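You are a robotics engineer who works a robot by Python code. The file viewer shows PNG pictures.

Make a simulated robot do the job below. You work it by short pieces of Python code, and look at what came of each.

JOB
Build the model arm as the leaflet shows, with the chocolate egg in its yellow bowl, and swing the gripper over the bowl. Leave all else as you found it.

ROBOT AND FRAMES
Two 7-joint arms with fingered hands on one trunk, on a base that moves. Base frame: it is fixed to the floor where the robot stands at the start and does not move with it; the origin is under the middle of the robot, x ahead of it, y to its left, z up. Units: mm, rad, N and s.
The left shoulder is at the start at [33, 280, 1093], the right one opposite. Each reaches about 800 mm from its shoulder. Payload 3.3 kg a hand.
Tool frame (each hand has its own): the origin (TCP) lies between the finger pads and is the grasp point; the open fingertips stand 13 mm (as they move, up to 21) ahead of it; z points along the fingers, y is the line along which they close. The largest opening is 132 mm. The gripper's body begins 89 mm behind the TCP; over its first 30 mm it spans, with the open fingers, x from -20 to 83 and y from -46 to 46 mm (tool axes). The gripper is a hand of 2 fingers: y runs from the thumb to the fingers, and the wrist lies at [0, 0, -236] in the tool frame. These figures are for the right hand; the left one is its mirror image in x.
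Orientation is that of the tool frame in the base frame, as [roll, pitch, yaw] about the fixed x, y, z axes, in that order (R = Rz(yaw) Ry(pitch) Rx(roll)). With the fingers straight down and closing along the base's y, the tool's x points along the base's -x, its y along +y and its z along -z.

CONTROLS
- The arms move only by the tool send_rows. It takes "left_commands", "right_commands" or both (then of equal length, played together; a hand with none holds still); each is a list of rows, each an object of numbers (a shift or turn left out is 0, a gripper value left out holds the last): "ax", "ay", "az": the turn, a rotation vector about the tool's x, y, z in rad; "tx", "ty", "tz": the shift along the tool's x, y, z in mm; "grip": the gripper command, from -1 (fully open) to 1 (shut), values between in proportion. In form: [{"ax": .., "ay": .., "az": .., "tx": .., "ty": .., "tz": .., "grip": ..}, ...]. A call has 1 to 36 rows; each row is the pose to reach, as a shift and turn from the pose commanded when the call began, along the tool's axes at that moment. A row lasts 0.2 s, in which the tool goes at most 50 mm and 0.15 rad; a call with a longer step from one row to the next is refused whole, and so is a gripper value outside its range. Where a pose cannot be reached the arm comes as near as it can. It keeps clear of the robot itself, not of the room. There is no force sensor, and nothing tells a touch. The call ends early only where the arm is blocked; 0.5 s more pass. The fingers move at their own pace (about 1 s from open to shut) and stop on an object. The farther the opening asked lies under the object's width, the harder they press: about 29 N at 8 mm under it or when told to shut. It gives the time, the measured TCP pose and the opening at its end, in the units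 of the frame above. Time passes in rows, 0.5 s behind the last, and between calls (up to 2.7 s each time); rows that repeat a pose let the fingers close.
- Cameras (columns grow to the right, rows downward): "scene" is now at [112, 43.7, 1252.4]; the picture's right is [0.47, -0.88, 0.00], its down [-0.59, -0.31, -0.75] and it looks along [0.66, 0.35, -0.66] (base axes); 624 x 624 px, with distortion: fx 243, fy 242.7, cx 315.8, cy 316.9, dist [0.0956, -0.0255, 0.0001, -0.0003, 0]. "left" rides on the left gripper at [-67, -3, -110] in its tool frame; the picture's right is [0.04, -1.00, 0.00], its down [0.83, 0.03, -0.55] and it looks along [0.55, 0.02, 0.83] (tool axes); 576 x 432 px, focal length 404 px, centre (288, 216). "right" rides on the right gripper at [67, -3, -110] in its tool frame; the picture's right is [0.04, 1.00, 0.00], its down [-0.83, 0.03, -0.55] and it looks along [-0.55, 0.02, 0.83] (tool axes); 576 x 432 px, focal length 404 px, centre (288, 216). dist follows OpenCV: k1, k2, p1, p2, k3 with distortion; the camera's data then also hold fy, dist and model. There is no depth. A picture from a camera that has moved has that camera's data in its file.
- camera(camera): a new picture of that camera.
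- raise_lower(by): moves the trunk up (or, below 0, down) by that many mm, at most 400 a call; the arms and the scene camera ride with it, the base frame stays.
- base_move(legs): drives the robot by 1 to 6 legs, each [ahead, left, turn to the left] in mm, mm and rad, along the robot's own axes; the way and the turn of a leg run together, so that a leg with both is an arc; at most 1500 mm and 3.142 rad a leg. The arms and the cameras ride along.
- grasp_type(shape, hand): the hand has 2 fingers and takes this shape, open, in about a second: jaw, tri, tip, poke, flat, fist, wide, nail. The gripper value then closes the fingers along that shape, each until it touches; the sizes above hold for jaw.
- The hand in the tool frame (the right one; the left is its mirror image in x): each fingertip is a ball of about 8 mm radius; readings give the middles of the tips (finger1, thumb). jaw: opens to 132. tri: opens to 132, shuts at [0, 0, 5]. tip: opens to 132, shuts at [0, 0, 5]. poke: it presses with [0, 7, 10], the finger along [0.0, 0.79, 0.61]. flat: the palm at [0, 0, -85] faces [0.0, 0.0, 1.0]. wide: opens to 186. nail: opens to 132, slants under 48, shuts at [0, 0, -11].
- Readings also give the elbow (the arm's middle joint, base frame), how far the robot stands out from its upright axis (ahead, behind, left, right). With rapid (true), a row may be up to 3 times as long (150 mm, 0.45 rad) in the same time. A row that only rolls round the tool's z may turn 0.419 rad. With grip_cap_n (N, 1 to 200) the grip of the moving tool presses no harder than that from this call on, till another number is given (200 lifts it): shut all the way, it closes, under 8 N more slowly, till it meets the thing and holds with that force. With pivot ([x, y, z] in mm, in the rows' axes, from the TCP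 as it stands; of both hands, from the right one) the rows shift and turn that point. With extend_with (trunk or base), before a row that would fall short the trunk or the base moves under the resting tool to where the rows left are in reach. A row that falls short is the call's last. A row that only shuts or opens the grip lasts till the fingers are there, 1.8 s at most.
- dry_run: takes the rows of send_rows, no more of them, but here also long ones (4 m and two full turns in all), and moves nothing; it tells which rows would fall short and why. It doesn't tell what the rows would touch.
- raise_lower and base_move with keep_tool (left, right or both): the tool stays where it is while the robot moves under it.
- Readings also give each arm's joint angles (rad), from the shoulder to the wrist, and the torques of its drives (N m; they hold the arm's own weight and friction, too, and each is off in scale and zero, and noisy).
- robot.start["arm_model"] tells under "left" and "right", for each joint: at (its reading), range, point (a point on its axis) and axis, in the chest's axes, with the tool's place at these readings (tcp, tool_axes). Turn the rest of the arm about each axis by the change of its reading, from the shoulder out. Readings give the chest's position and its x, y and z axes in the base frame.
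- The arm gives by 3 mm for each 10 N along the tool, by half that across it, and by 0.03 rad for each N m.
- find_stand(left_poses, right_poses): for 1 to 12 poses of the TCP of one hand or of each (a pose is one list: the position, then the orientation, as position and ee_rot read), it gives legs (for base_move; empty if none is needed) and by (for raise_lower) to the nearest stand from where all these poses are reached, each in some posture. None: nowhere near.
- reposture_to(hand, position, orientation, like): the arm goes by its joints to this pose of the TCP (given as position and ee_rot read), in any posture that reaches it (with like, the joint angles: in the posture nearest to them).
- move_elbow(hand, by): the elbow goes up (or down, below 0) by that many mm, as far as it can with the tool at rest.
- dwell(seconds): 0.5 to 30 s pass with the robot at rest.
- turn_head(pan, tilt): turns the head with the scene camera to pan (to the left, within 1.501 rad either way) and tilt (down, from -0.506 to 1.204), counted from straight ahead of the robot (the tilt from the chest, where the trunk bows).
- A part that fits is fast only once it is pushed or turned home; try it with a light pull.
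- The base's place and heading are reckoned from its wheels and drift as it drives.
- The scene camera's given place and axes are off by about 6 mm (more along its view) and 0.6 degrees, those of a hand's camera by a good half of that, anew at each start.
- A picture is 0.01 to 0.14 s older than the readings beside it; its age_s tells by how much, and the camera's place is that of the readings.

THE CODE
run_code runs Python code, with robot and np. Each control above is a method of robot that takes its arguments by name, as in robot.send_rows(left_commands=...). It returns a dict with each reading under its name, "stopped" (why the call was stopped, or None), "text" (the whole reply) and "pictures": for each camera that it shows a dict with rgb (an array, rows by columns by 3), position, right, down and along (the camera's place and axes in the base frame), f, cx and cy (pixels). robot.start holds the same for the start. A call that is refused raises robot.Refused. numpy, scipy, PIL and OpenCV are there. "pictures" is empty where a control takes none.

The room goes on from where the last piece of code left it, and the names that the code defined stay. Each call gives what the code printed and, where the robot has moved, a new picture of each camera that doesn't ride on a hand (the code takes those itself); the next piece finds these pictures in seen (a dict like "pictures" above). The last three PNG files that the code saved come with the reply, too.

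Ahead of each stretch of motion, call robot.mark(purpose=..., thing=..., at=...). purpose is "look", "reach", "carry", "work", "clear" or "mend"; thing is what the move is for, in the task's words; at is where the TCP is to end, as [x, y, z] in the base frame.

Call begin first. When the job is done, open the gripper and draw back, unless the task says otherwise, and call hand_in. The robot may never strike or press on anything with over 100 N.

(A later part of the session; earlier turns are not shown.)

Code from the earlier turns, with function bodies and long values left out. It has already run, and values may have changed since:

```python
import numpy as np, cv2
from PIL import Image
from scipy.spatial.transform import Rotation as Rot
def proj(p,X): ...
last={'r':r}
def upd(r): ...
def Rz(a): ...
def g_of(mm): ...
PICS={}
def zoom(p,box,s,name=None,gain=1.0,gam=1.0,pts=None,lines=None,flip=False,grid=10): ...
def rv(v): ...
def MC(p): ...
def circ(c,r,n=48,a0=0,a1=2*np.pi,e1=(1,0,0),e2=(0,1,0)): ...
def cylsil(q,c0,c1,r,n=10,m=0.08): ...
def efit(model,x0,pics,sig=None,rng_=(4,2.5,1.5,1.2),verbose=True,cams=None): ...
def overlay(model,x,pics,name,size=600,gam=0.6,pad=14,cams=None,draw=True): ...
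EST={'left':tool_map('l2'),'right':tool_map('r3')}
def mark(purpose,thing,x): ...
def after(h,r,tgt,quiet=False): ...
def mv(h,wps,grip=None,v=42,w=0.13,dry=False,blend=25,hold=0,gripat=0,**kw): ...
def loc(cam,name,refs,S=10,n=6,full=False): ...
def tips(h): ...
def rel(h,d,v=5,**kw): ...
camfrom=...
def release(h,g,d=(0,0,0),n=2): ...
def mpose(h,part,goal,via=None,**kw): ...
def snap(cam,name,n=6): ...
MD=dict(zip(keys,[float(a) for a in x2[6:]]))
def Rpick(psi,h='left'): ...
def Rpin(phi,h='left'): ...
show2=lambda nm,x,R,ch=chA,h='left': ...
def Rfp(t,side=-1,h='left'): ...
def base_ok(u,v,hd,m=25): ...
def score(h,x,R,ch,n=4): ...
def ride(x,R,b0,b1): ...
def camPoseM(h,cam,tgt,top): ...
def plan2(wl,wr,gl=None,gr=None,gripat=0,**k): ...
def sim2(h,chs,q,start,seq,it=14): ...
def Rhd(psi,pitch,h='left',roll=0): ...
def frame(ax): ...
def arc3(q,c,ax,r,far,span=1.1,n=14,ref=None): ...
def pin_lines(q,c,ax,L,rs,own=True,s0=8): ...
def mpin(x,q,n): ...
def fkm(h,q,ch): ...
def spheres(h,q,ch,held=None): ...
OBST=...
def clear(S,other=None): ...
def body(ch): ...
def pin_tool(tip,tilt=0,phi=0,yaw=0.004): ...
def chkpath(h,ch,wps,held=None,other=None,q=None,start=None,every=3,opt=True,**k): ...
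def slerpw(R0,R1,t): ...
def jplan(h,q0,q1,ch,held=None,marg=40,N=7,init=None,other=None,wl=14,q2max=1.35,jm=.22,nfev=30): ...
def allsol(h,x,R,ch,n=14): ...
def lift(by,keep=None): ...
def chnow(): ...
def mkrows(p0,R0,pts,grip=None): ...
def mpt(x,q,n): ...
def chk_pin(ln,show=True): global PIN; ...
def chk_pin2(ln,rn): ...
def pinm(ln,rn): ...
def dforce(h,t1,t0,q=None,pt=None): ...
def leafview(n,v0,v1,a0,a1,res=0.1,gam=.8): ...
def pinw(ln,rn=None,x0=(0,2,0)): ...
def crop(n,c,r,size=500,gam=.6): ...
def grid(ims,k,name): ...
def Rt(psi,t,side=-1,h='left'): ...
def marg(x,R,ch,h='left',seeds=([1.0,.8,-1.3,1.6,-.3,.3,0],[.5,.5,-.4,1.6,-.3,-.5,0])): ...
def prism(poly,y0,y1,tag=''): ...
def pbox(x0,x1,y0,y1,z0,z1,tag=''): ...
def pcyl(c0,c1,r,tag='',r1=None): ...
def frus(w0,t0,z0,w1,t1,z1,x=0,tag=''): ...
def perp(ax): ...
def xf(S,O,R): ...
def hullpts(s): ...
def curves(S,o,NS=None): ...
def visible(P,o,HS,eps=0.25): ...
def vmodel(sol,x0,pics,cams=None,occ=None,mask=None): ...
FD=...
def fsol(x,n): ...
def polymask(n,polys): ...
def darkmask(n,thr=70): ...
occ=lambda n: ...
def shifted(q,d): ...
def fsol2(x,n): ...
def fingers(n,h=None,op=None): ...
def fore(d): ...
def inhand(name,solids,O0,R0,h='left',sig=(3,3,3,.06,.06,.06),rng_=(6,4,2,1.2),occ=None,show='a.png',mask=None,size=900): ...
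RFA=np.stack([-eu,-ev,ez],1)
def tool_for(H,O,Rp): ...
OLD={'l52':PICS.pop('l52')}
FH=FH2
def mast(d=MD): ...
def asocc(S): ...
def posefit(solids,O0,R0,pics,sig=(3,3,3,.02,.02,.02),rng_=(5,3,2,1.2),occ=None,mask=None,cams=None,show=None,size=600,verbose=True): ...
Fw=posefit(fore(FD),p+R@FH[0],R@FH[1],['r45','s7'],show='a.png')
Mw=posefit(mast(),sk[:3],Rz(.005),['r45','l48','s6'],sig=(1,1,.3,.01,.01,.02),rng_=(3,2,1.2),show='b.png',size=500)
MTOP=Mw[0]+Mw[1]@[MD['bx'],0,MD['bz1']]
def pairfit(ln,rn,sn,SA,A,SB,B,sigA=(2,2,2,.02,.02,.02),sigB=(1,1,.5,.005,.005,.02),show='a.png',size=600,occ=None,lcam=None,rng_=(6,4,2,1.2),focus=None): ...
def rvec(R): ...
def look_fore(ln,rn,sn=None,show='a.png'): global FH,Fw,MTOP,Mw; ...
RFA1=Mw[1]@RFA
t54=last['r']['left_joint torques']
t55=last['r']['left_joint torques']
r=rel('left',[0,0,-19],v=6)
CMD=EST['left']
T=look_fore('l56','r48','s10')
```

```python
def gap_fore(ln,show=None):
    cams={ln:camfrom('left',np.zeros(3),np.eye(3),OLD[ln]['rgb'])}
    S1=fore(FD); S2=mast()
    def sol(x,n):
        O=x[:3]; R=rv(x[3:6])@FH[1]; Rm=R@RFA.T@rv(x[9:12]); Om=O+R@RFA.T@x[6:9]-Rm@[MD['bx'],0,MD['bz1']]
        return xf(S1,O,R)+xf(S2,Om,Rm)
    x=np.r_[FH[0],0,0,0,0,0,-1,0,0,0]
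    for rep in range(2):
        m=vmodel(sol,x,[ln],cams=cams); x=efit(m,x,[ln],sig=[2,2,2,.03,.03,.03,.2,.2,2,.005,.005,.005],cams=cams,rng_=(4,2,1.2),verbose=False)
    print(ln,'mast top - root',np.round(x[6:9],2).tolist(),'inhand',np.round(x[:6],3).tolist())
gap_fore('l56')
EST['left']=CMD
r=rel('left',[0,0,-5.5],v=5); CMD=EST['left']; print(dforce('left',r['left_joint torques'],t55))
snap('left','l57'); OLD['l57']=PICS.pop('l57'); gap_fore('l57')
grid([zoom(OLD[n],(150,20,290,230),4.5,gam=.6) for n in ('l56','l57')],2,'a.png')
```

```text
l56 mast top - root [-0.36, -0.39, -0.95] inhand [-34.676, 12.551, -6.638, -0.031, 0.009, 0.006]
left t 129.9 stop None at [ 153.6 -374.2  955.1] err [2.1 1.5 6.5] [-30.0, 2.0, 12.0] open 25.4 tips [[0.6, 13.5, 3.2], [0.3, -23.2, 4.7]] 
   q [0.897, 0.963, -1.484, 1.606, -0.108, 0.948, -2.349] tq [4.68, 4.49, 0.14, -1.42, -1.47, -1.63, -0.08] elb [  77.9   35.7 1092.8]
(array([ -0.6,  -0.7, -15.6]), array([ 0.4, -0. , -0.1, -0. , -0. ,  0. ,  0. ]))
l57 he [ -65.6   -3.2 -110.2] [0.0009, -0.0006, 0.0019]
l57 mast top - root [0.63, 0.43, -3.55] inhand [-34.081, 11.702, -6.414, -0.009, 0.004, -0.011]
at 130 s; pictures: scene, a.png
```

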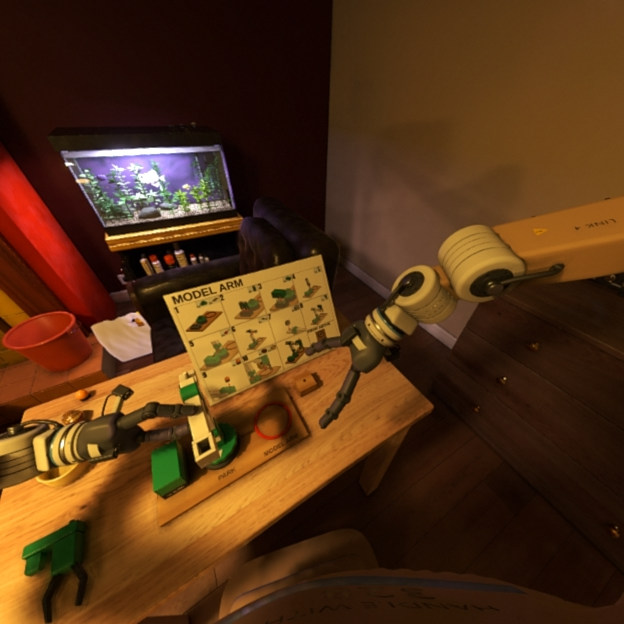

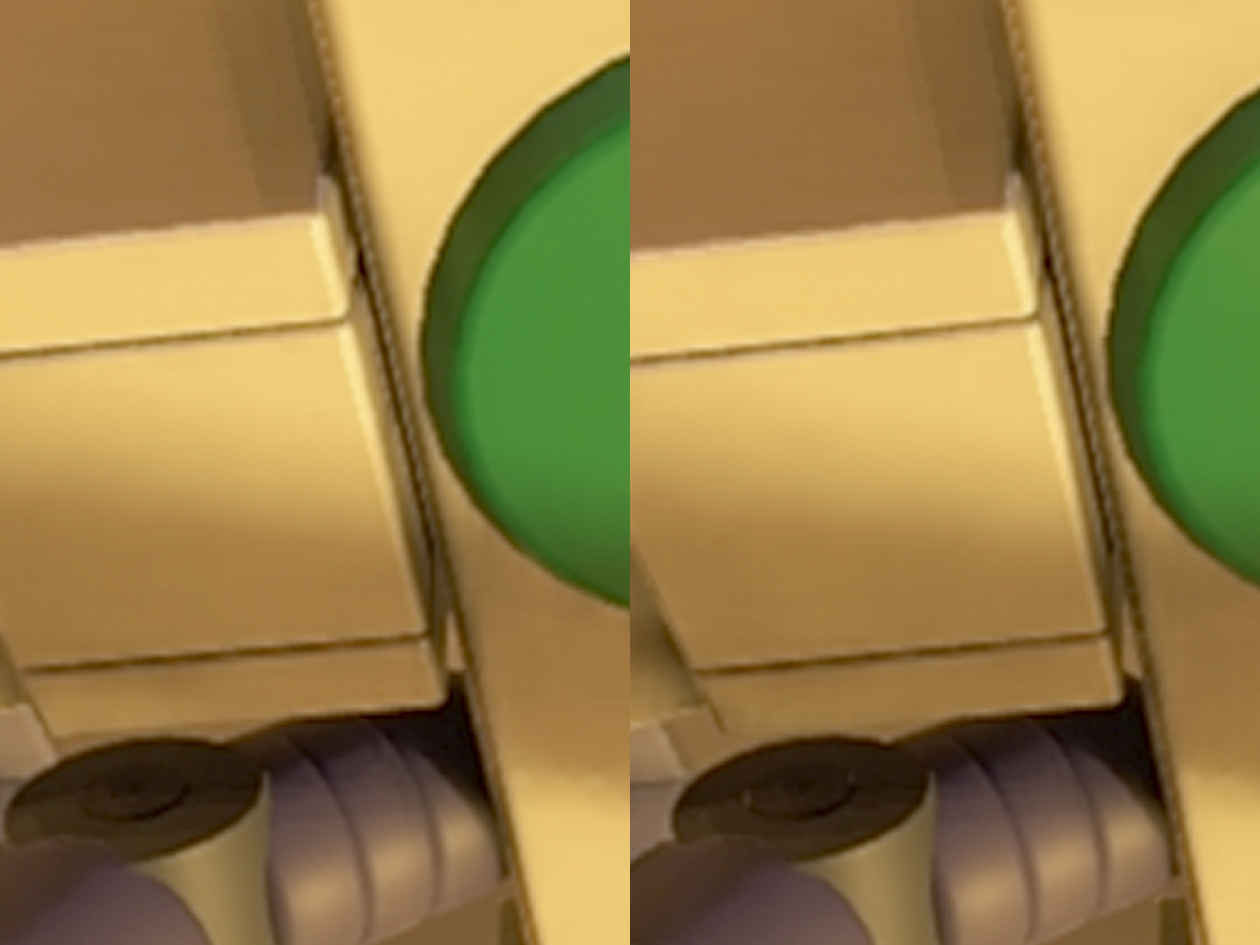

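```python
mark('work','forearm (light pull to check it holds)',T[0])
r=rel('left',[0,0,12.2],v=5); CMD=EST['left']; print(dforce('left',r['left_joint torques'],t55))
snap('left','l58'); OLD['l58']=PICS.pop('l58'); gap_fore('l58')
grid([zoom(OLD[n],(150,20,290,230),3.5,gam=.6) for n in ('l56','l57','l58')],3,'a.png')
```

```text
left t 131.2 stop None at [ 153.4 -373.5  960. ] err [ 1.9  2.1 -0.8] [-13.0, 6.0, 16.0] open 24.0 tips [[-0.1, 17.9, 3.6], [0.4, -17.2, 3.7]] 
   q [0.909, 0.99, -1.478, 1.649, -0.124, 0.915, -2.334] tq [11.56, 3.56, 6.51, 3.96, 1.31, 1.64, -0.07] elb [  80.4   42.2 1100.7]
(array([-2. ,  1.1,  4.6]), array([ 1.1,  0.6, -0. ,  0.5, -0.2, -0.2,  0. ]))
l58 he [ -66.    -3.4 -108.7] [-0.0002, -0.0009, 0.0014]
l58 mast top - root [-0.37, -0.5, -0.94] inhand [-34.925, 14.928, -6.05, -0.026, 0.013, 0.009]
at 131 s; pictures: scene, a.png
```

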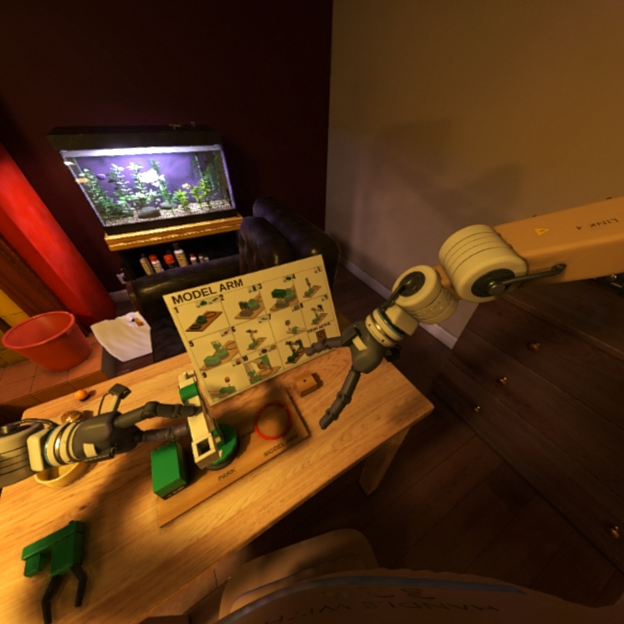

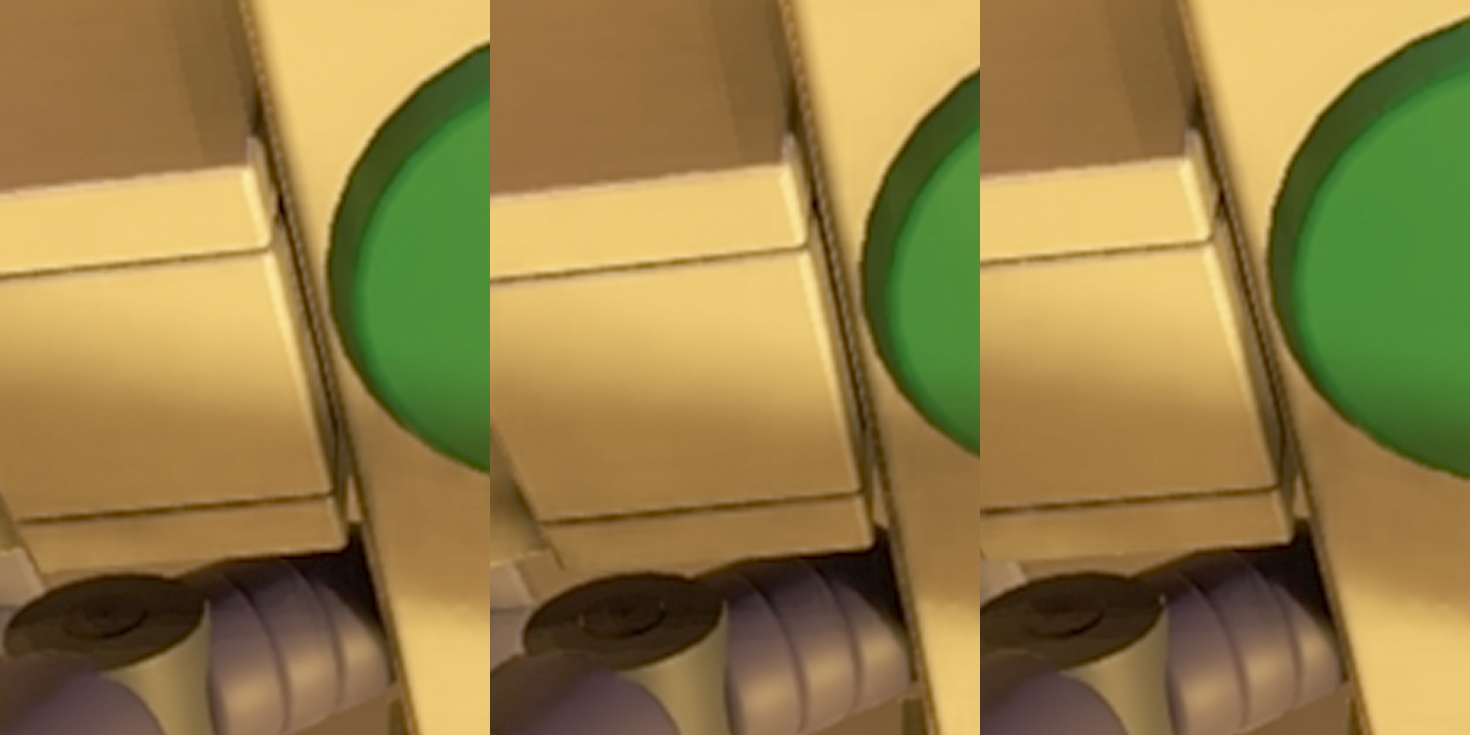

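```python
def views(c,r=20,names=None):
    out=[]
    for n in (names or PICS):
        if 'n' not in PICS[n]: continue
        q=MC(n); d=(np.array(c)-q['position'])@q['along']
        if d>30:
            uv=proj(q,np.array(c,float)); H,W_=q['rgb'].shape[:2]
            if 5<uv[0]<W_-5 and 5<uv[1]<H-5 and np.linalg.norm(np.array(c)-q['position'])<2.2*d: out.append((round(d/q['f'],2),n))
    return [n for _,n in sorted(out)]
cN=np.array([375,-337,772.]); vs=views(cN); print(vs)
grid([crop(n,cN,35,size=250) for n in vs[:30]],6,'a.png')
```

```text
['l10', 'l11', 'l8', 'l9', 'l20', 'l21', 'l22', 'l7', 'l19', 'l6', 'l5', 'l18', 'l16', 'l15', 'l14', 'h1', 'l2', 'r10', 'r11', 'r12', 'r13', 'r14', 'r15', 'r16', 'r17', 'r18', 'r19', 'r2', 'r20', 'r21', 'r22', 'r23', 'r24', 'r25', 'r26', 'r27', 'r3', 'r4', 'r5', 'r6', 'r7', 'r8', 'r9', 'r28', 'r45', 'r46', 'r47', 'r48', 'r33', 'r34', 'r35', 'r36', 'r37', 'r38', 'r39', 'r40', 'r41', 'r42', 'r43', 'r29', 'r30', 'r31', 'r32', 'r44', 's5', 's4', 's6', 's10', 's7', 's8', 's9', 's3', 's2']
at 131 s; pictures: a.png
```

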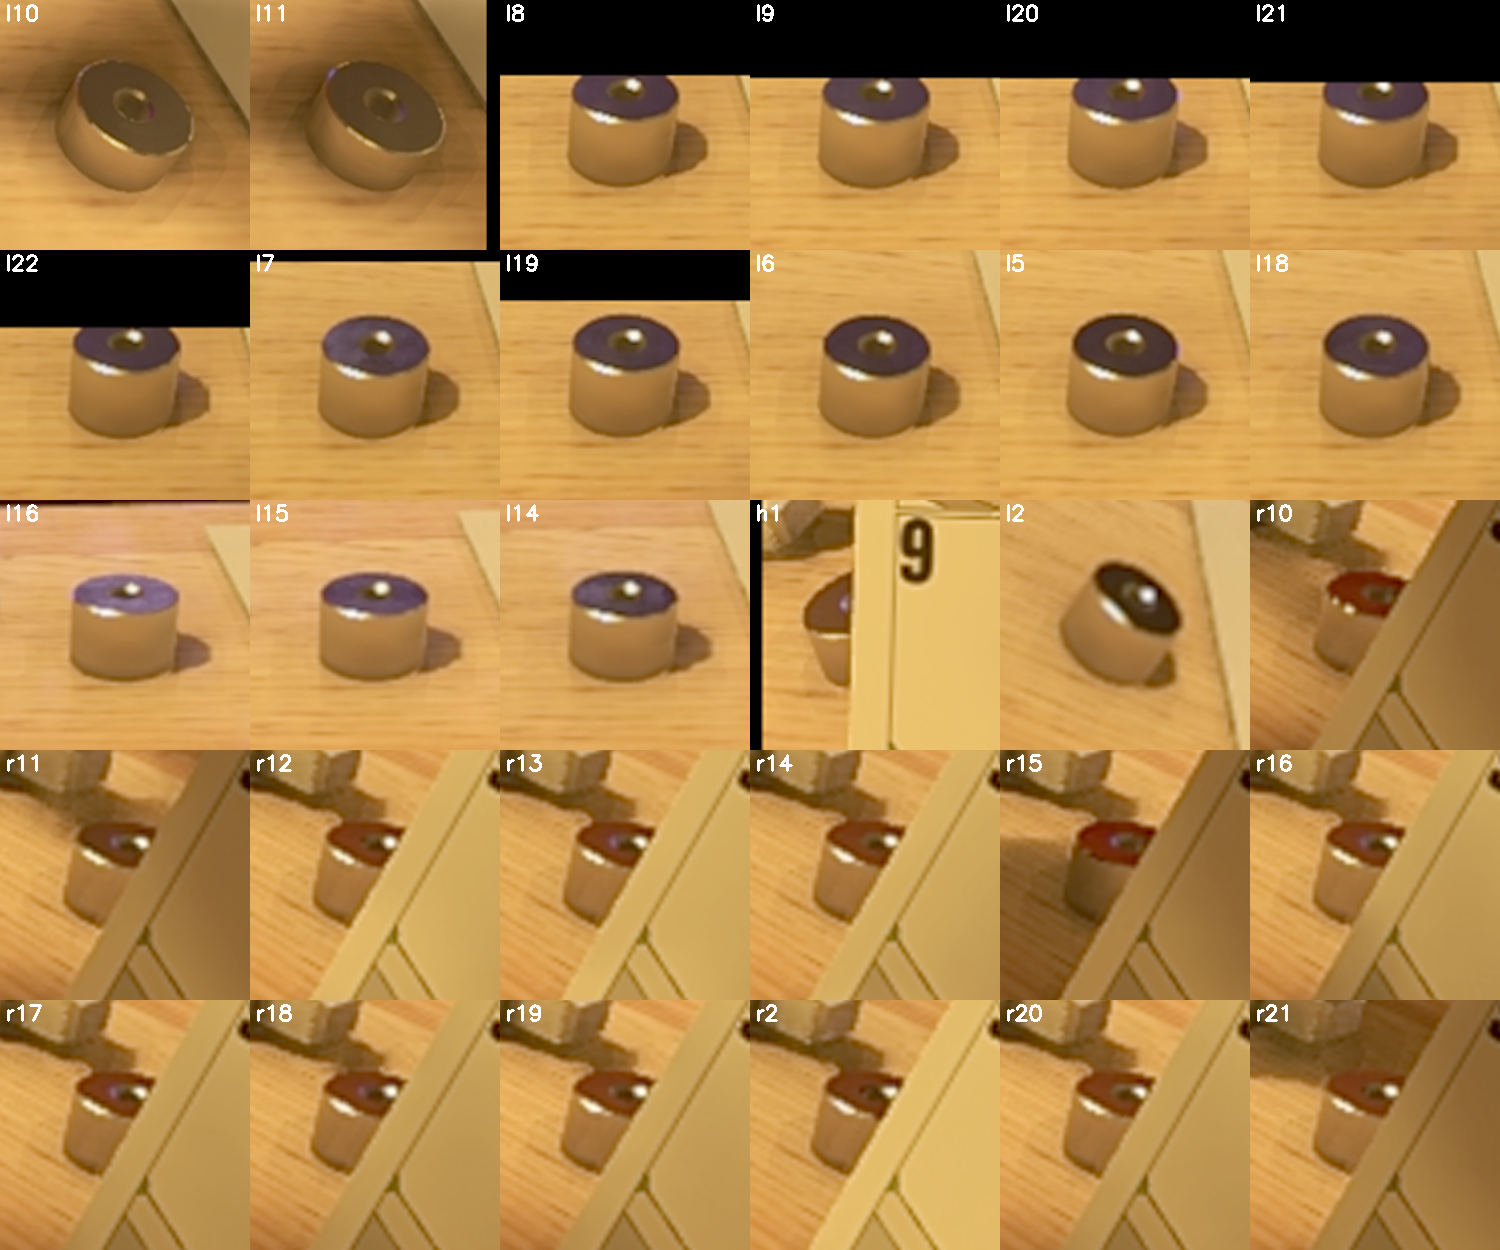

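```python
def nsol(x,n): return [pcyl([x[0],x[1],761.3],[x[0],x[1],x[2]],x[3]),pcyl([x[0],x[1],x[2]-.05],[x[0],x[1],x[2]+.05],x[4])]
pics=['l10','l11','l6','l14','l2','s6']; x=[375,-337,781.5,14.5,4.3]
for rep in range(2):
    m=vmodel(nsol,x,pics); x=efit(m,x,pics,sig=[3,3,2,1,.5],rng_=(3,2,1.2))
overlay(m,x,pics,'a.png',size=400); xN=x
# the model as it now stands
FwA=(MTOP.copy(),RFA1); 
MT0=np.array([187.7,-379.7,945.5]); FO=MT0+[0,0,.95]; FR=Rz(.018)@RFA
OBST['fore']=[(*(FO+FR@[x_,0,z_]),r_) for x_,z_,r_ in [(-50,12,19),(-48,25,8),(-22,17,22),(-4,19,22),(20,14,19),(40,13,18),(60,12,17),(80,9,20),(100,9,23)]]
STUD=FO+FR@[FD['ux'],0,FD['tz1']]; print(STUD)
ch=chnow()
for t in (.35,.45,.55,.65):
    for ps in (-1.3,-1.0,-.7):
        Rp=Rt(ps,t,1); g=np.array([x[0],x[1],773.5])-4.5*Rp[:,2]; mm,qq,el=marg(g,Rp,ch)
        c=clear(spheres('left',np.array(qq),ch))[:-6] if qq else [0]
        print('pick',t,ps,mm,qq,el,round(min(c)),int(np.argmin(c)))
    for ps in (-.9,-.6,-.3):
        Rp=Rt(ps,t,1); print('   place',t,ps,marg(STUD+[0,0,16],Rp,ch))
```

```text
fit [375.539, -336.366, 781.071, 14.255, 5.26] sd [0.04, 0.03, 0.05, 0.02, 0.03] rms 0.83
fit [375.58, -336.37, 781.05, 14.286, 5.266] sd [0.04, 0.03, 0.05, 0.02, 0.03] rms 0.83
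[ 235.6 -378.8  960.5]
pick 0.35 -1.3 0.37 [0.84, 0.01, 0.31, 0.72, -0.61, -1.37, 0.93] [103.0, -193.0, 1033.0] -1 11
pick 0.35 -1.0 0.33 [0.7, -0.07, 0.26, 0.99, -0.36, -1.42, 1.03] [70.0, -210.0, 1003.0] 5 11
pick 0.35 -0.7 0.31 [1.5, 0.32, -2.19, 1.04, -0.63, 0.09, -2.69] [167.0, -151.0, 1169.0] 10 11
   place 0.35 -0.9 (0.48, [2.05, 0.47, -2.0, 1.93, -0.99, 0.04, -2.29], [147.0, -105.0, 1320.0])
   place 0.35 -0.6 (0.44, [2.09, 0.37, -2.04, 1.95, -1.02, -0.0, -1.9], [143.0, -132.0, 1334.0])
   place 0.35 -0.3 (0.4, [2.13, 0.25, -2.09, 1.93, -1.06, 0.02, -1.52], [135.0, -165.0, 1348.0])
pick 0.45 -1.3 0.37 [0.82, 0.03, 0.4, 0.72, -0.75, -1.31, 0.97] [100.0, -183.0, 1026.0] 8 11
pick 0.45 -1.0 0.39 [0.95, 0.37, -0.71, 0.83, -1.08, -0.52, 2.31] [128.0, -119.0, 1062.0] 9 11
pick 0.45 -0.7 0.31 [0.55, -0.09, 0.18, 1.22, -0.3, -1.33, 1.31] [35.0, -206.0, 974.0] 12 11
   place 0.45 -0.9 (0.48, [2.0, 0.56, -1.95, 2.03, -0.98, -0.1, -2.29], [148.0, -82.0, 1304.0])
   place 0.45 -0.6 (0.45, [2.07, 0.41, -2.03, 2.06, -1.02, -0.16, -1.85], [145.0, -120.0, 1329.0])
   place 0.45 -0.3 (0.4, [2.14, 0.24, -2.09, 2.03, -1.07, -0.13, -1.43], [134.0, -167.0, 1349.0])
pick 0.55 -1.3 0.36 [0.8, 0.05, 0.49, 0.71, -0.86, -1.24, 0.98] [97.0, -174.0, 1021.0] 20 11
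pick 0.55 -1.0 0.47 [0.88, 0.46, -0.75, 0.97, -0.99, -0.42, 2.35] [117.0, -93.0, 1050.0] 24 11
pick 0.55 -0.7 0.58 [0.6, 0.26, -0.22, 1.18, -0.89, -0.94, 2.23] [67.0, -123.0, 989.0] 23 11
   place 0.55 -0.9 (0.39, [1.93, 0.64, -1.89, 2.12, -0.96, -0.24, -2.32], [149.0, -59.0, 1284.0])
   place 0.55 -0.6 (0.36, [2.05, 0.44, -2.02, 2.16, -1.02, -0.32, -1.8], [147.0, -111.0, 1321.0])
   place 0.55 -0.3 (0.38, [2.14, 0.22, -2.11, 2.12, -1.09, -0.28, -1.32], [133.0, -174.0, 1349.0])
pick 0.65 -1.3 0.37 [1.11, 0.48, -1.3, 0.72, -0.86, 0.22, 2.24] [142.0, -101.0, 1093.0] 33 11
pick 0.65 -1.0 0.57 [0.8, 0.52, -0.74, 1.07, -0.89, -0.33, 2.33] [104.0, -73.0, 1039.0] 34 11
pick 0.65 -0.7 0.67 [0.54, 0.34, -0.32, 1.28, -0.79, -0.8, 2.27] [55.0, -98.0, 983.0] 30 11
   place 0.65 -0.9 (0.32, [1.82, 0.73, -1.81, 2.2, -0.95, -0.38, -2.38], [147.0, -38.0, 1258.0])
   place 0.65 -0.6 (0.05, [0.41, 0.02, -0.43, 2.26, 0.26, -1.96, 1.5], [4.0, -181.0, 951.0])
   place 0.65 -0.3 (0.32, [2.14, 0.16, -2.15, 2.19, -1.11, -0.42, -1.2], [130.0, -188.0, 1350.0])
at 131 s; pictures: a.png
```

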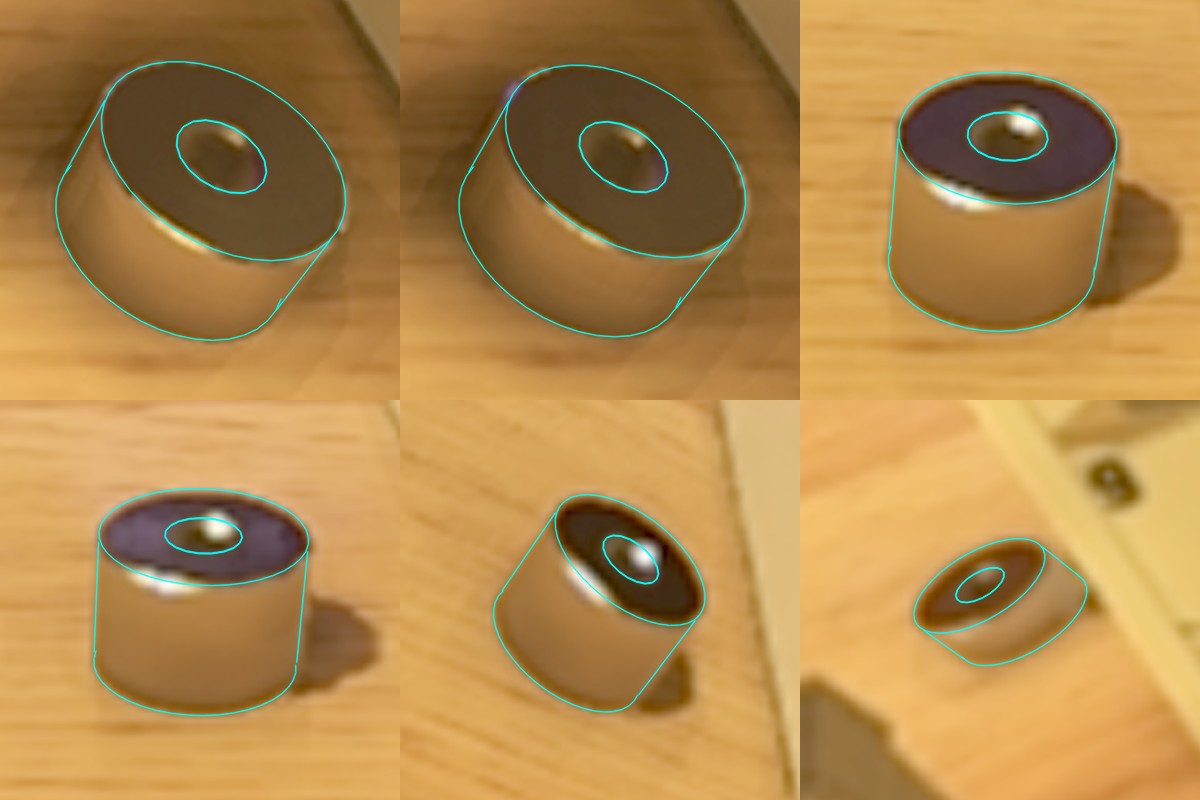

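```python
rh=np.vstack([spheres('right',np.array(last['r']['right_joint angles']),ch),[(*t,14) for t in tips('right')]])
OBST['bowl']=[(298,-108,781,45)]; OBST['egg']=[(423,-101,778,20)]; OBST['beacon']=[(485,-112,778,17)]
OBST['gripper']=[(163,v_,776,17) for v_ in (-75,-100,-125)]+[(u_,-122,776,22) for u_ in (140,120,95,70)]
Rn=Rt(-1.15,.5,-1); Gn=np.array([xN[0],xN[1],773.3])-4*Rn[:,2]
p,R=CMD; p=p-[0,0,2.5]; EST['left']=(p,R)
wps=[(p+[-2,48,0],R),(Gn+[-60,62,110],Rn),(Gn-Rn[:,2]*14,Rn)]
q=chkpath('left',ch,wps,other=rh,every=2)
print(mv('left',wps,dry=True))
Rn2=Rt(-.6,.5,-1); Pn=STUD+[0,0,12]-4*Rn2[:,2]
w2=[(Gn,Rn),(Gn+[-8,22,70],Rn),(Pn+[25,50,45],Rn2),(Pn+[0,0,28],Rn2),(Pn,Rn2)]
q=chkpath('left',ch,w2,other=rh,every=2,q=q,start=wps[-1])
mv('left',wps+w2,dry=True,v=50,w=.15)
```

```text
23 rows
0 e 0 m 0.65 [0.93, 1.03, -1.5, 1.63, -0.14, 0.98, -2.35] [151.0, -354.0, 958.0] elb [76.0, 47.0, 1105.0] clr 0 18
2 e 0 m 0.80 [0.85, 1.13, -1.46, 1.67, -0.08, 0.94, -2.2] [162.0, -323.0, 953.0] elb [55.0, 71.0, 1113.0] clr 24 18
4 e 0 m 0.76 [0.77, 1.19, -1.39, 1.75, -0.04, 0.78, -1.98] [181.0, -317.0, 945.0] elb [41.0, 84.0, 1117.0] clr 25 18
6 e 0 m 0.68 [0.74, 1.24, -1.35, 1.83, -0.03, 0.59, -1.77] [199.0, -311.0, 937.0] elb [31.0, 93.0, 1125.0] clr 31 18
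8 e 0 m 0.60 [0.74, 1.28, -1.32, 1.91, -0.07, 0.39, -1.55] [218.0, -305.0, 929.0] elb [27.0, 99.0, 1133.0] clr 41 18
10 e 0 m 0.55 [0.78, 1.29, -1.28, 1.96, -0.18, 0.2, -1.32] [236.0, -299.0, 921.0] elb [29.0, 99.0, 1139.0] clr 52 18
12 e 0 m 0.53 [0.86, 1.26, -1.25, 1.99, -0.36, 0.04, -1.06] [255.0, -293.0, 913.0] elb [40.0, 93.0, 1141.0] clr 63 15
14 e 0 m 0.56 [0.98, 1.19, -1.23, 1.95, -0.6, -0.07, -0.78] [274.0, -286.0, 905.0] elb [59.0, 79.0, 1142.0] clr 70 15
16 e 0 m 0.62 [1.11, 1.08, -1.24, 1.85, -0.85, -0.12, -0.51] [292.0, -280.0, 897.0] elb [86.0, 54.0, 1145.0] clr 79 15
18 e 0 m 0.42 [1.27, 0.94, -1.32, 1.67, -1.05, -0.08, -0.29] [311.0, -274.0, 888.0] elb [116.0, 20.0, 1156.0] clr 80 13
20 e 0 m 0.53 [1.28, 0.74, -1.46, 1.34, -0.94, -0.03, -0.36] [344.0, -301.0, 837.0] elb [140.0, -32.0, 1142.0] clr 59 17
22 e 0 m 0.65 [1.25, 0.53, -1.56, 0.98, -0.82, 0.08, -0.47] [372.0, -328.0, 789.0] elb [152.0, -91.0, 1122.0] clr 14 18
23 every row is in reach
True
10 rows
0 e 0 m 0.65 [1.26, 0.52, -1.58, 0.96, -0.81, 0.09, -0.46] [373.0, -331.0, 789.0] elb [152.0, -94.0, 1123.0] clr 13 18
2 e 0 m 0.52 [1.38, 0.7, -1.52, 1.33, -0.95, -0.02, -0.25] [357.0, -314.0, 862.0] elb [149.0, -45.0, 1161.0] clr 45 17
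4 e 0 m 0.34 [1.53, 0.79, -1.5, 1.77, -1.13, -0.21, 0.32] [313.0, -320.0, 933.0] elb [145.0, -22.0, 1199.0] clr 20 13
6 e 0 m 0.25 [1.92, 0.72, -1.74, 2.07, -1.22, -0.17, 0.97] [270.0, -326.0, 1004.0] elb [142.0, -38.0, 1284.0] clr 31 17
8 e 0 m 0.35 [2.05, 0.47, -1.92, 2.12, -1.11, -0.2, 1.31] [235.0, -375.0, 995.0] elb [145.0, -105.0, 1324.0] clr 3 17
9 e 0 m 0.40 [2.03, 0.45, -1.98, 2.12, -1.06, -0.25, 1.31] [234.0, -378.0, 976.0] elb [149.0, -112.0, 1317.0] clr -9 17
28 every row is in reach
at 131 s; pictures: scene
```

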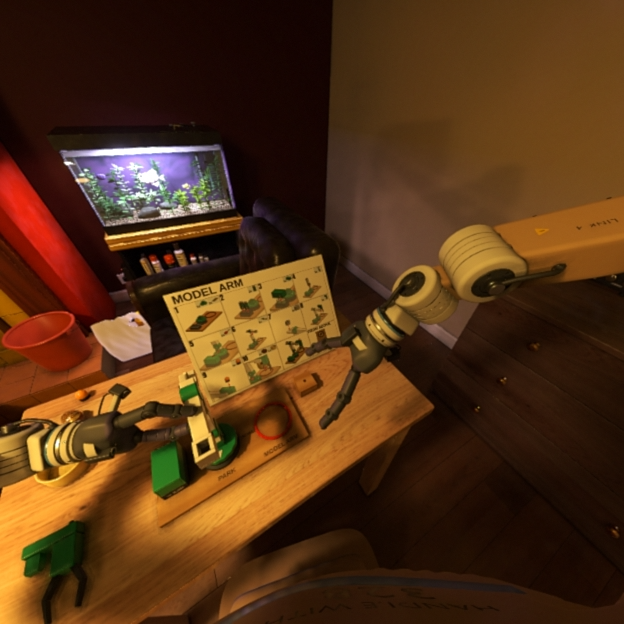

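```python
EST['left']=CMD
mark('clear','forearm',p+[-2,48,0])
r=release('left',g_of(42),d=(0,0,-2.5)); EST['left']=(p,R)
mark('reach','counterweight',Gn)
r=mv('left',wps,grip=g_of(54),gripat=.9)
loc('left','l59',['l10','l11','l6','l2','s3','s7']); loc('right','r49',['r45','r41','r34']); loc('scene','s11',['s7','s3'])
Image.fromarray(np.hstack([PICS['l59']['rgb'],PICS['r49']['rgb']])).save('a.png')
Fw=posefit(fore(FD),FO,FR,['r49','s11'],show='b.png')
```

```text
left t 132.1 stop None at [ 153.7 -374.   959.7] err [ 2.2  1.7 -1.1] [-18.0, 4.0, 12.0] open 41.7 tips [[-0.2, 27.9, 5.5], [-0.1, -28.1, 3.9]] 
   q [0.908, 0.981, -1.478, 1.637, -0.122, 0.925, -2.335] tq [10.23, 3.2, 5.91, 1.73, 1.06, 0.57, -0.01] elb [  78.    40.2 1097.7]
left t 137.0 stop None at [ 374.6 -326.9  787.6] err [ 2.5  1.5 -1.5] [-20.0, 12.0, 8.0] open 53.4 tips [[0.1, 35.5, 6.8], [0.0, -35.7, 5.1]] 
   q [1.173, 0.531, -1.367, 0.941, -0.906, 0.009, -0.576] tq [15.25, 1.88, 5.23, 0.96, 0.75, 0.25, 0.01] elb [ 142.6  -89.3 1108.3]
l59 he [ -68.9   -1.8 -111.4] [0.0005, 0.0003, -0.0016]
('n', 'l59') [-1.5 -1.3  0.  -0.1  0.2 -0.2] +- [0.2 0.4 0.3 1.2 1.2 1.1]
l59-l6T 6/6; l59-l2T 6/6
tool [ 371.2 -326.6  788. ] vs est [-0.9  1.9 -1.1] [-20.5  11.6   8.4]
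r49 he [  67.8   -2.1 -112.3] [0.0031, 0.0014, 0.0018]
('n', 'r49') [ 1.   1.3 -1.3  1.5 -0.5  1.6] +- [0.1 0.  0.1 0.1 0.1 0.1]
r49-r45T 192/221; r49-r45P 7/16; r49-r45L 42/47; r49-r41T 104/112; r49-r41P 2/7; r49-r41L 43/45; r49-r34T 96/110; r49-r34L 44/46
tool [  91.7 -584.1  981.2] vs est [ 0.1 -0.3 -0.1] [-0.1 -0.1  0.2]
('n', 's11') [ 0.2 -0.2 -1.2  0.3  0.3  0. ] +- [0.2 0.1 0.1 0.1 0.3 0.1]
s11-s7T 409/448; s11-s7P 47/54; s11-s7L 350/361; s11-s3T 320/325; s11-s3L 346/347
fit [187.402, -380.022, 947.123, 0.026, -0.008, -0.009] sd [0.04, 0.1, 0.03, 0.0, 0.0, 0.0] rms 0.72
at 137 s; pictures: scene, a.png, b.png
```

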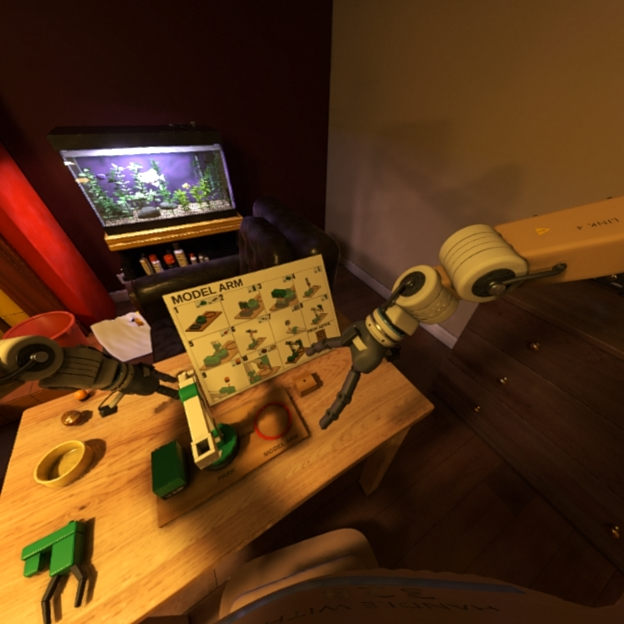

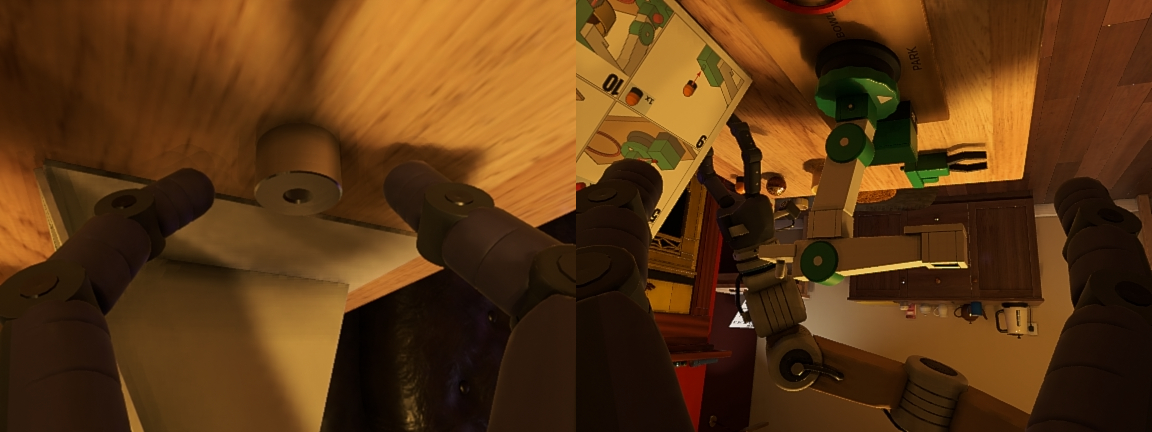

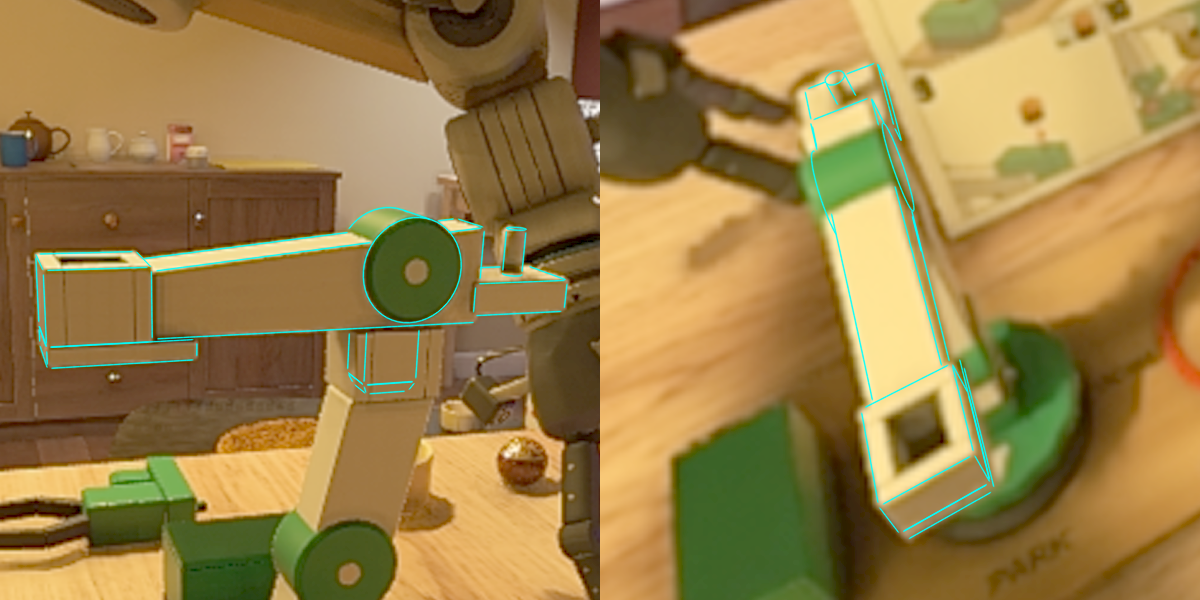

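```python
def nut(r=14.29,h=19.75,hr=5.27): return [pcyl([0,0,0],[0,0,h],r),pcyl([0,0,h-.05],[0,0,h+.05],hr)]
Nw=posefit(nut(),[xN[0],xN[1],761.3],np.eye(3),['l59'],sig=(3,3,1,.003,.003,.001),rng_=(8,5,2,1.2),show='a.png')
Gn=Nw[0]+[0,0,12]-4.3*Rn[:,2]+0.3*Rn[:,1]; print(Gn,Gn-EST['left'][0])
```

```text
fit [375.324, -335.575, 761.911, 0.004, -0.002, 0.0] sd [0.09, 0.16, 0.11, 0.0, 0.0, 0.0] rms 0.82
[ 374.2 -333.8  777.7] [  3.   -7.2 -10.3]
at 137 s; pictures: a.png
```

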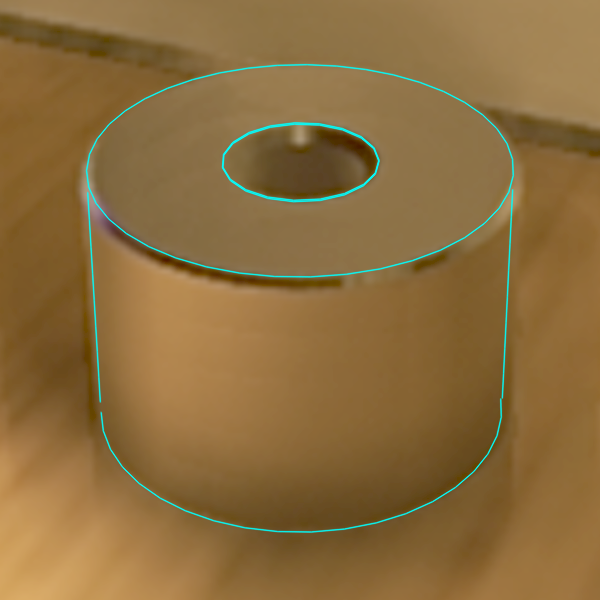

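```python
ND=dict(r=15.,h=19.9,c=.8,hr=5.27)
def nut(d=ND): return [pcyl([0,0,.3],[0,0,d['h']-d['c']],d['r']),pcyl([0,0,d['h']-.05],[0,0,d['h']+.05],d['hr']),pcyl([0,0,d['h']-d['c']],[0,0,d['h']],d['r']-d['c'])]
def nmodel(O,R,q,d=ND,top=True,sil=True,bot=True):
    T=lambda L:O+np.array(L)@R.T; ax=R[:,2]; out=[]
    o=R.T@(q['position']-O); a=np.arctan2(o[1],o[0])
    if top: out+=[T(circ([0,0,d['h']],d['hr'],24)),T(circ([0,0,d['h']-.25],d['r']-.5,24,a+np.pi-1.2,a+np.pi+1.2)),T(circ([0,0,d['h']],d['r']-d['c'],24,a-1.1,a+1.1))]
    if sil: out+=cylsil(q,O+ax*1,O+ax*(d['h']-1),d['r'],n=10)
    if bot: out+=[T(circ([0,0,.3],d['r']-.3,24,a-1.0,a+1.0))]
    return out
def mN(x,q,n): return nmodel(np.array([x[0],x[1],761.3])+(x[6:9] if n=='l59' else 0),np.eye(3),q,dict(r=x[2],h=x[3],c=x[4],hr=x[5]))
pics=['l59','l10','l11','l6','l14','l2']
x=efit(mN,[xN[0],xN[1],15,19.9,.8,5.27,0,0,0],pics,sig=[2,2,.5,.5,.3,.3,1.5,1.5,1],rng_=(4,2,1.2)); overlay(mN,x,pics[:2],'a.png')
ND.update(r=x[2],h=x[3],c=x[4],hr=x[5]); NO=np.array([x[0],x[1],761.3])+x[6:9]
hd=np.array([np.cos(-1.15),np.sin(-1.15),0])
Gn=NO+[0,0,11.7]-4.3*Rn[:,2]+.5*hd; p,R=EST['left']; d=Gn-p; print(Gn,d)
rows=mkrows(p,R,[(p+d*.6,Rn),(Gn,Rn),(Gn,Rn)]); rows[0]['grip']=rows[1]['grip']=g_of(44); rows[2]['grip']=1.
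r=upd(robot.send_rows(left_commands=rows,grip_cap_n=14)); after('left',r,(Gn,Rn))
loc('left','l60',['l59','l6','l2'])
def nut_in(name,O0,R0,show='b.png',**k):
    cams={name:camfrom('left',np.zeros(3),np.eye(3),(PICS.get(name) or OLD[name])['rgb'])}
    m=lambda x,q,n: nmodel(x[:3],R0@rv([x[3],x[4],0]),q,**k)
    x=efit(m,np.r_[O0,0,0],[name],sig=[2,2,2,.03,.03],cams=cams,rng_=(6,4,2,1.2)); overlay(m,x,[name],show,cams=cams,pad=40)
    return x[:3],R0@rv([x[3],x[4],0])
p,R=EST['left']; NH=nut_in('l60',R.T@(NO-p),R.T,sil=False); print('moved',p+R@NH[0]-NO,R@NH[1][:,2],[np.round(NH[1].T@(np.array(t)-NH[0]),1).tolist() for t in r['left_fingertips']])
```

```text
fit [375.599, -336.453, 14.838, 19.704, 0.631, 5.203, -0.434, 0.78, 0.7] sd [0.03, 0.03, 0.02, 0.04, 0.04, 0.03, 0.08, 0.16, 0.12] rms 0.72
[ 374.5 -334.2  777.5] [  3.4  -7.6 -10.5]
left t 139.5 stop None at [ 378.  -334.6  776.4] err [ 3.5 -0.3 -1.1] [1.0, -1.0, 1.0] open 26.8 tips [[0.0, 21.6, 4.9], [0.6, -19.8, 4.4]] 
   q [1.175, 0.473, -1.393, 0.862, -0.883, 0.01, -0.604] tq [16.45, 1.07, 5.06, 1.23, 0.74, 0.34, -0.02] elb [ 147.8 -102.7 1107.6]
l60 he [ -68.3   -2.7 -111.5] [-0.0013, -0.0016, -0.0014]
('n', 'l60') [-2.  -1.9  0.1 -0.1  0.1 -0.2] +- [0.2 0.2 0.2 1.2 1.1 1.1]
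l60-l59T 10/13; l60-l6T 5/5; l60-l2T 5/5
tool [ 374.9 -334.8  777.1] vs est [ 0.3 -0.6 -0.4] [0.9 0.6 0.6]
fit [-6.609, 0.201, 13.581, -0.007, -0.01] sd [0.09, 0.07, 0.14, 0.0, 0.0] rms 0.46
moved [-0.2  0.1 -0. ] [-0.  0.  1.] [[-18.7, -10.3, 10.9], [19.2, 6.3, 11.4]]
at 140 s; pictures: scene, a.png, b.png
```

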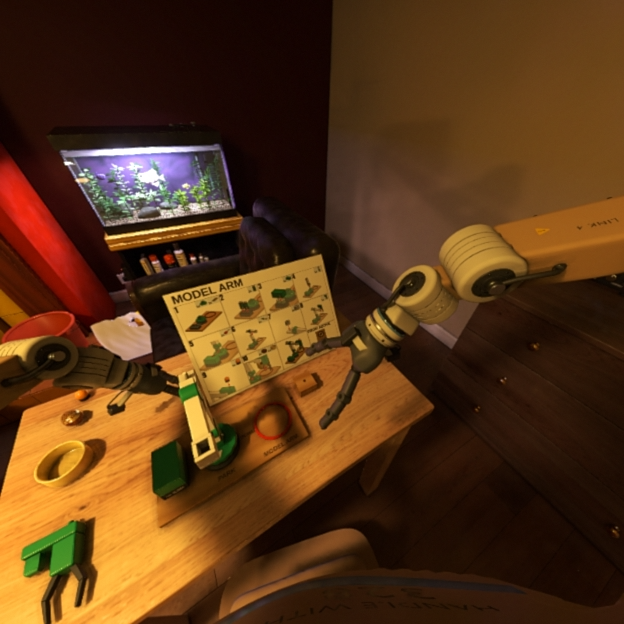

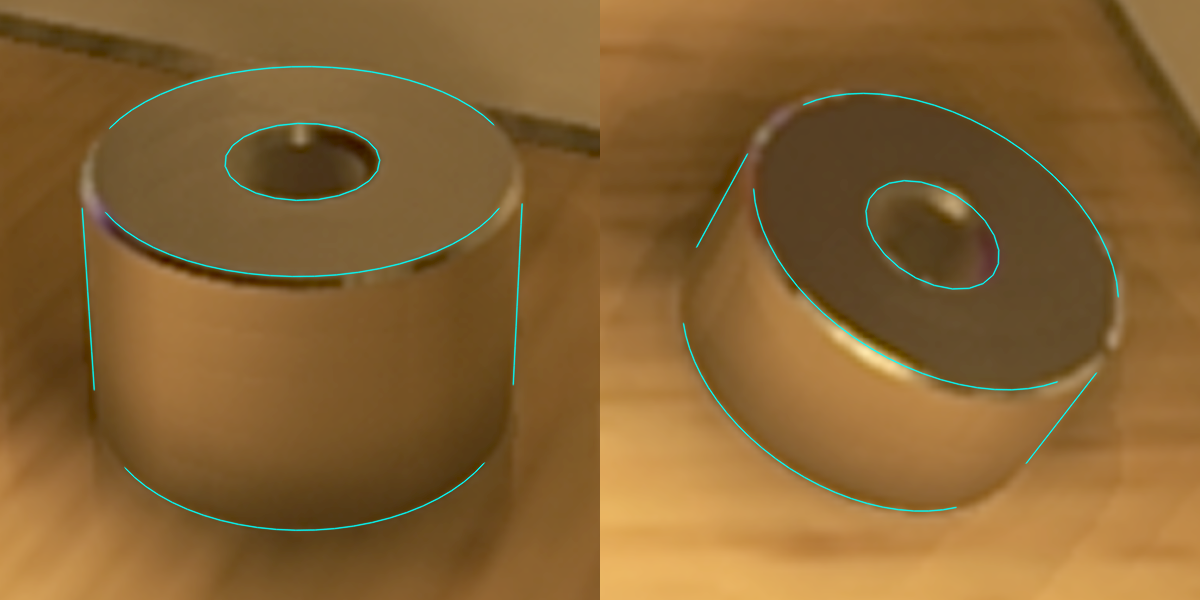

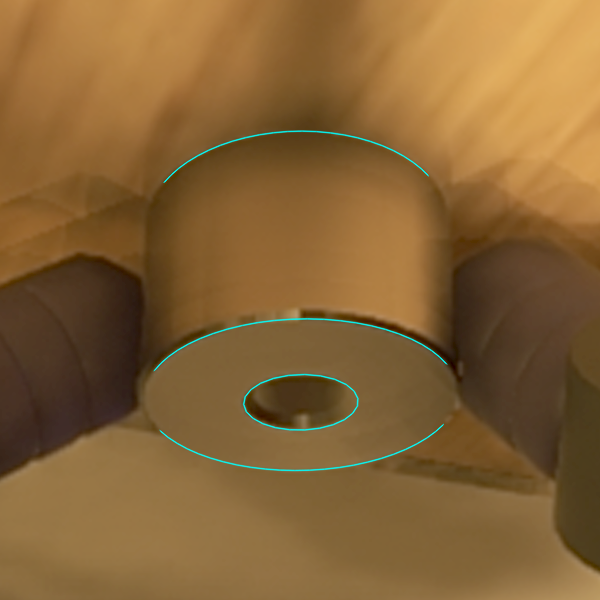

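```python
FO,FR=Fw[0]-[0,0,.3],Rz(.012)@RFA; STUD=FO+FR@[FD['ux'],0,FD['tz1']]; STH=FD['uz']-FD['tz1']; print(STUD,STH)
p,R=EST['left']; Rn2=Rz(-.6+1.15)@R
def nut_tool(O,R): return np.array(O,float)-R@NH[0],R
hov=nut_tool(STUD+[0,0,STH+11],Rn2)
w2=[(p+[-8,26,60],R),(hov[0]+[32,62,14],Rn2),hov]
held=[(*(NH[0]+NH[1][:,2]*10),18)]
q=chkpath('left',ch,w2,other=rh,every=1,held=held,v=36)
if mv('left',w2,dry=True,v=36):
    mark('carry','counterweight',nut_tool(STUD,Rn2)[0])
    r=mv('left',w2,v=36)
    loc('left','l61',['h1','l25','s7','r45','l6','l38']); loc('right','r50',['r49','r45']); loc('scene','s12',['s11','s7'])
    Image.fromarray(np.hstack([PICS['l61']['rgb'],PICS['r50']['rgb']])).save('a.png')
    NH=nut_in('l61',*NH,sil=False)
```

```text
[ 235.3 -379.4  960.9] 16.05458778252548
11 rows
0 e 0 m 0.56 [1.2, 0.52, -1.4, 0.95, -0.91, 0.0, -0.56] [373.0, -328.0, 793.0] elb [149.0, -91.0, 1113.0] clr 8 19
1 e 0 m 0.50 [1.24, 0.62, -1.39, 1.1, -0.97, -0.02, -0.49] [368.0, -315.0, 824.0] elb [148.0, -66.0, 1129.0] clr 39 19
2 e 0 m 0.45 [1.28, 0.7, -1.37, 1.3, -1.02, -0.08, -0.32] [357.0, -310.0, 855.0] elb [145.0, -43.0, 1143.0] clr 50 17
3 e 0 m 0.39 [1.33, 0.76, -1.36, 1.51, -1.07, -0.17, -0.09] [340.0, -311.0, 885.0] elb [142.0, -28.0, 1156.0] clr 49 13
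4 e 0 m 0.33 [1.41, 0.8, -1.38, 1.68, -1.14, -0.23, 0.16] [324.0, -312.0, 915.0] elb [142.0, -20.0, 1175.0] clr 30 13
5 e 0 m 0.27 [1.53, 0.81, -1.45, 1.83, -1.2, -0.24, 0.42] [307.0, -314.0, 944.0] elb [143.0, -18.0, 1201.0] clr 25 13
6 e 0 m 0.24 [1.71, 0.79, -1.59, 1.96, -1.22, -0.22, 0.69] [291.0, -315.0, 974.0] elb [144.0, -22.0, 1238.0] clr 28 15
7 e 0 m 0.25 [1.93, 0.75, -1.75, 2.06, -1.21, -0.17, 0.96] [274.0, -317.0, 1003.0] elb [139.0, -31.0, 1283.0] clr 39 17
8 e 0 m 0.29 [2.04, 0.65, -1.85, 2.11, -1.17, -0.15, 1.14] [258.0, -334.0, 1013.0] elb [138.0, -54.0, 1313.0] clr 31 17
9 e 0 m 0.34 [2.07, 0.52, -1.91, 2.12, -1.13, -0.17, 1.26] [243.0, -364.0, 1006.0] elb [142.0, -89.0, 1326.0] clr 8 19
10 e 0 m 0.37 [2.1, 0.45, -1.94, 2.11, -1.09, -0.17, 1.32] [235.0, -379.0, 1003.0] elb [141.0, -108.0, 1334.0] clr 1 19
11 every row is in reach
left t 142.7 stop None at [ 234.6 -378.  1000.6] err [-0.3  0.9 -2.5] [-2.0, -3.0, 1.0] open 26.8 tips [[0.0, 21.6, 4.9], [0.1, -19.1, 4.0]] 
   q [1.918, 0.492, -1.705, 2.114, -1.309, -0.23, 1.302] tq [12.73, -0.6, 5.94, -1.58, 0.28, -0.4, -0.09] elb [ 154.3 -101.6 1295.2]
l61 he [ -66.1   -4.8 -110.3] [0.0022, -0.0043, -0.0008]
('n', 'l61') [-1.5 -0.6 -2.7 -1.   0.7 -1.4] +- [0.1 0.1 0.1 0.2 0.3 0.2]
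l61-h1L 123/125; l61-l25T 12/12; l61-l25L 56/61; l61-s7T 6/6; l61-s7L 110/112; l61-l6T 7/7; l61-l38L 10/11; l61-r45L 4/4
tool [ 234.4 -377.3  998.2] vs est [-0.5  1.6 -4.8] [ 0.2 -0.5  1. ]
r50 he [  66.    -0.3 -109.4] [0.0025, 0.001, 0.0004]
('n', 'r50') [ 0.8 -0.3 -0.1  1.8  0.  -0.1] +- [0.  0.  0.  0.1 0.1 0.1]
r50-r49T 234/243; r50-r49P 14/16; r50-r49L 46/46; r50-r45T 250/290; r50-r45P 24/43; r50-r45L 41/42
tool [  91.5 -584.3  981.2] vs est [-0.2 -0.2  0. ] [ 0.5 -0.  -0.2]
('n', 's12') [ 0.   0.  -1.2  0.1  0.2 -0. ] +- [0.1 0.1 0.1 0.1 0.3 0.1]
s12-s11T 502/502; s12-s11P 21/24; s12-s11L 341/341; s12-s7T 404/428; s12-s7P 45/45; s12-s7L 332/339
fit [-5.736, 0.518, 14.885, -0.027, 0.003] sd [0.09, 0.06, 0.14, 0.0, 0.0] rms 0.79
at 143 s; pictures: scene, a.png, b.png
```

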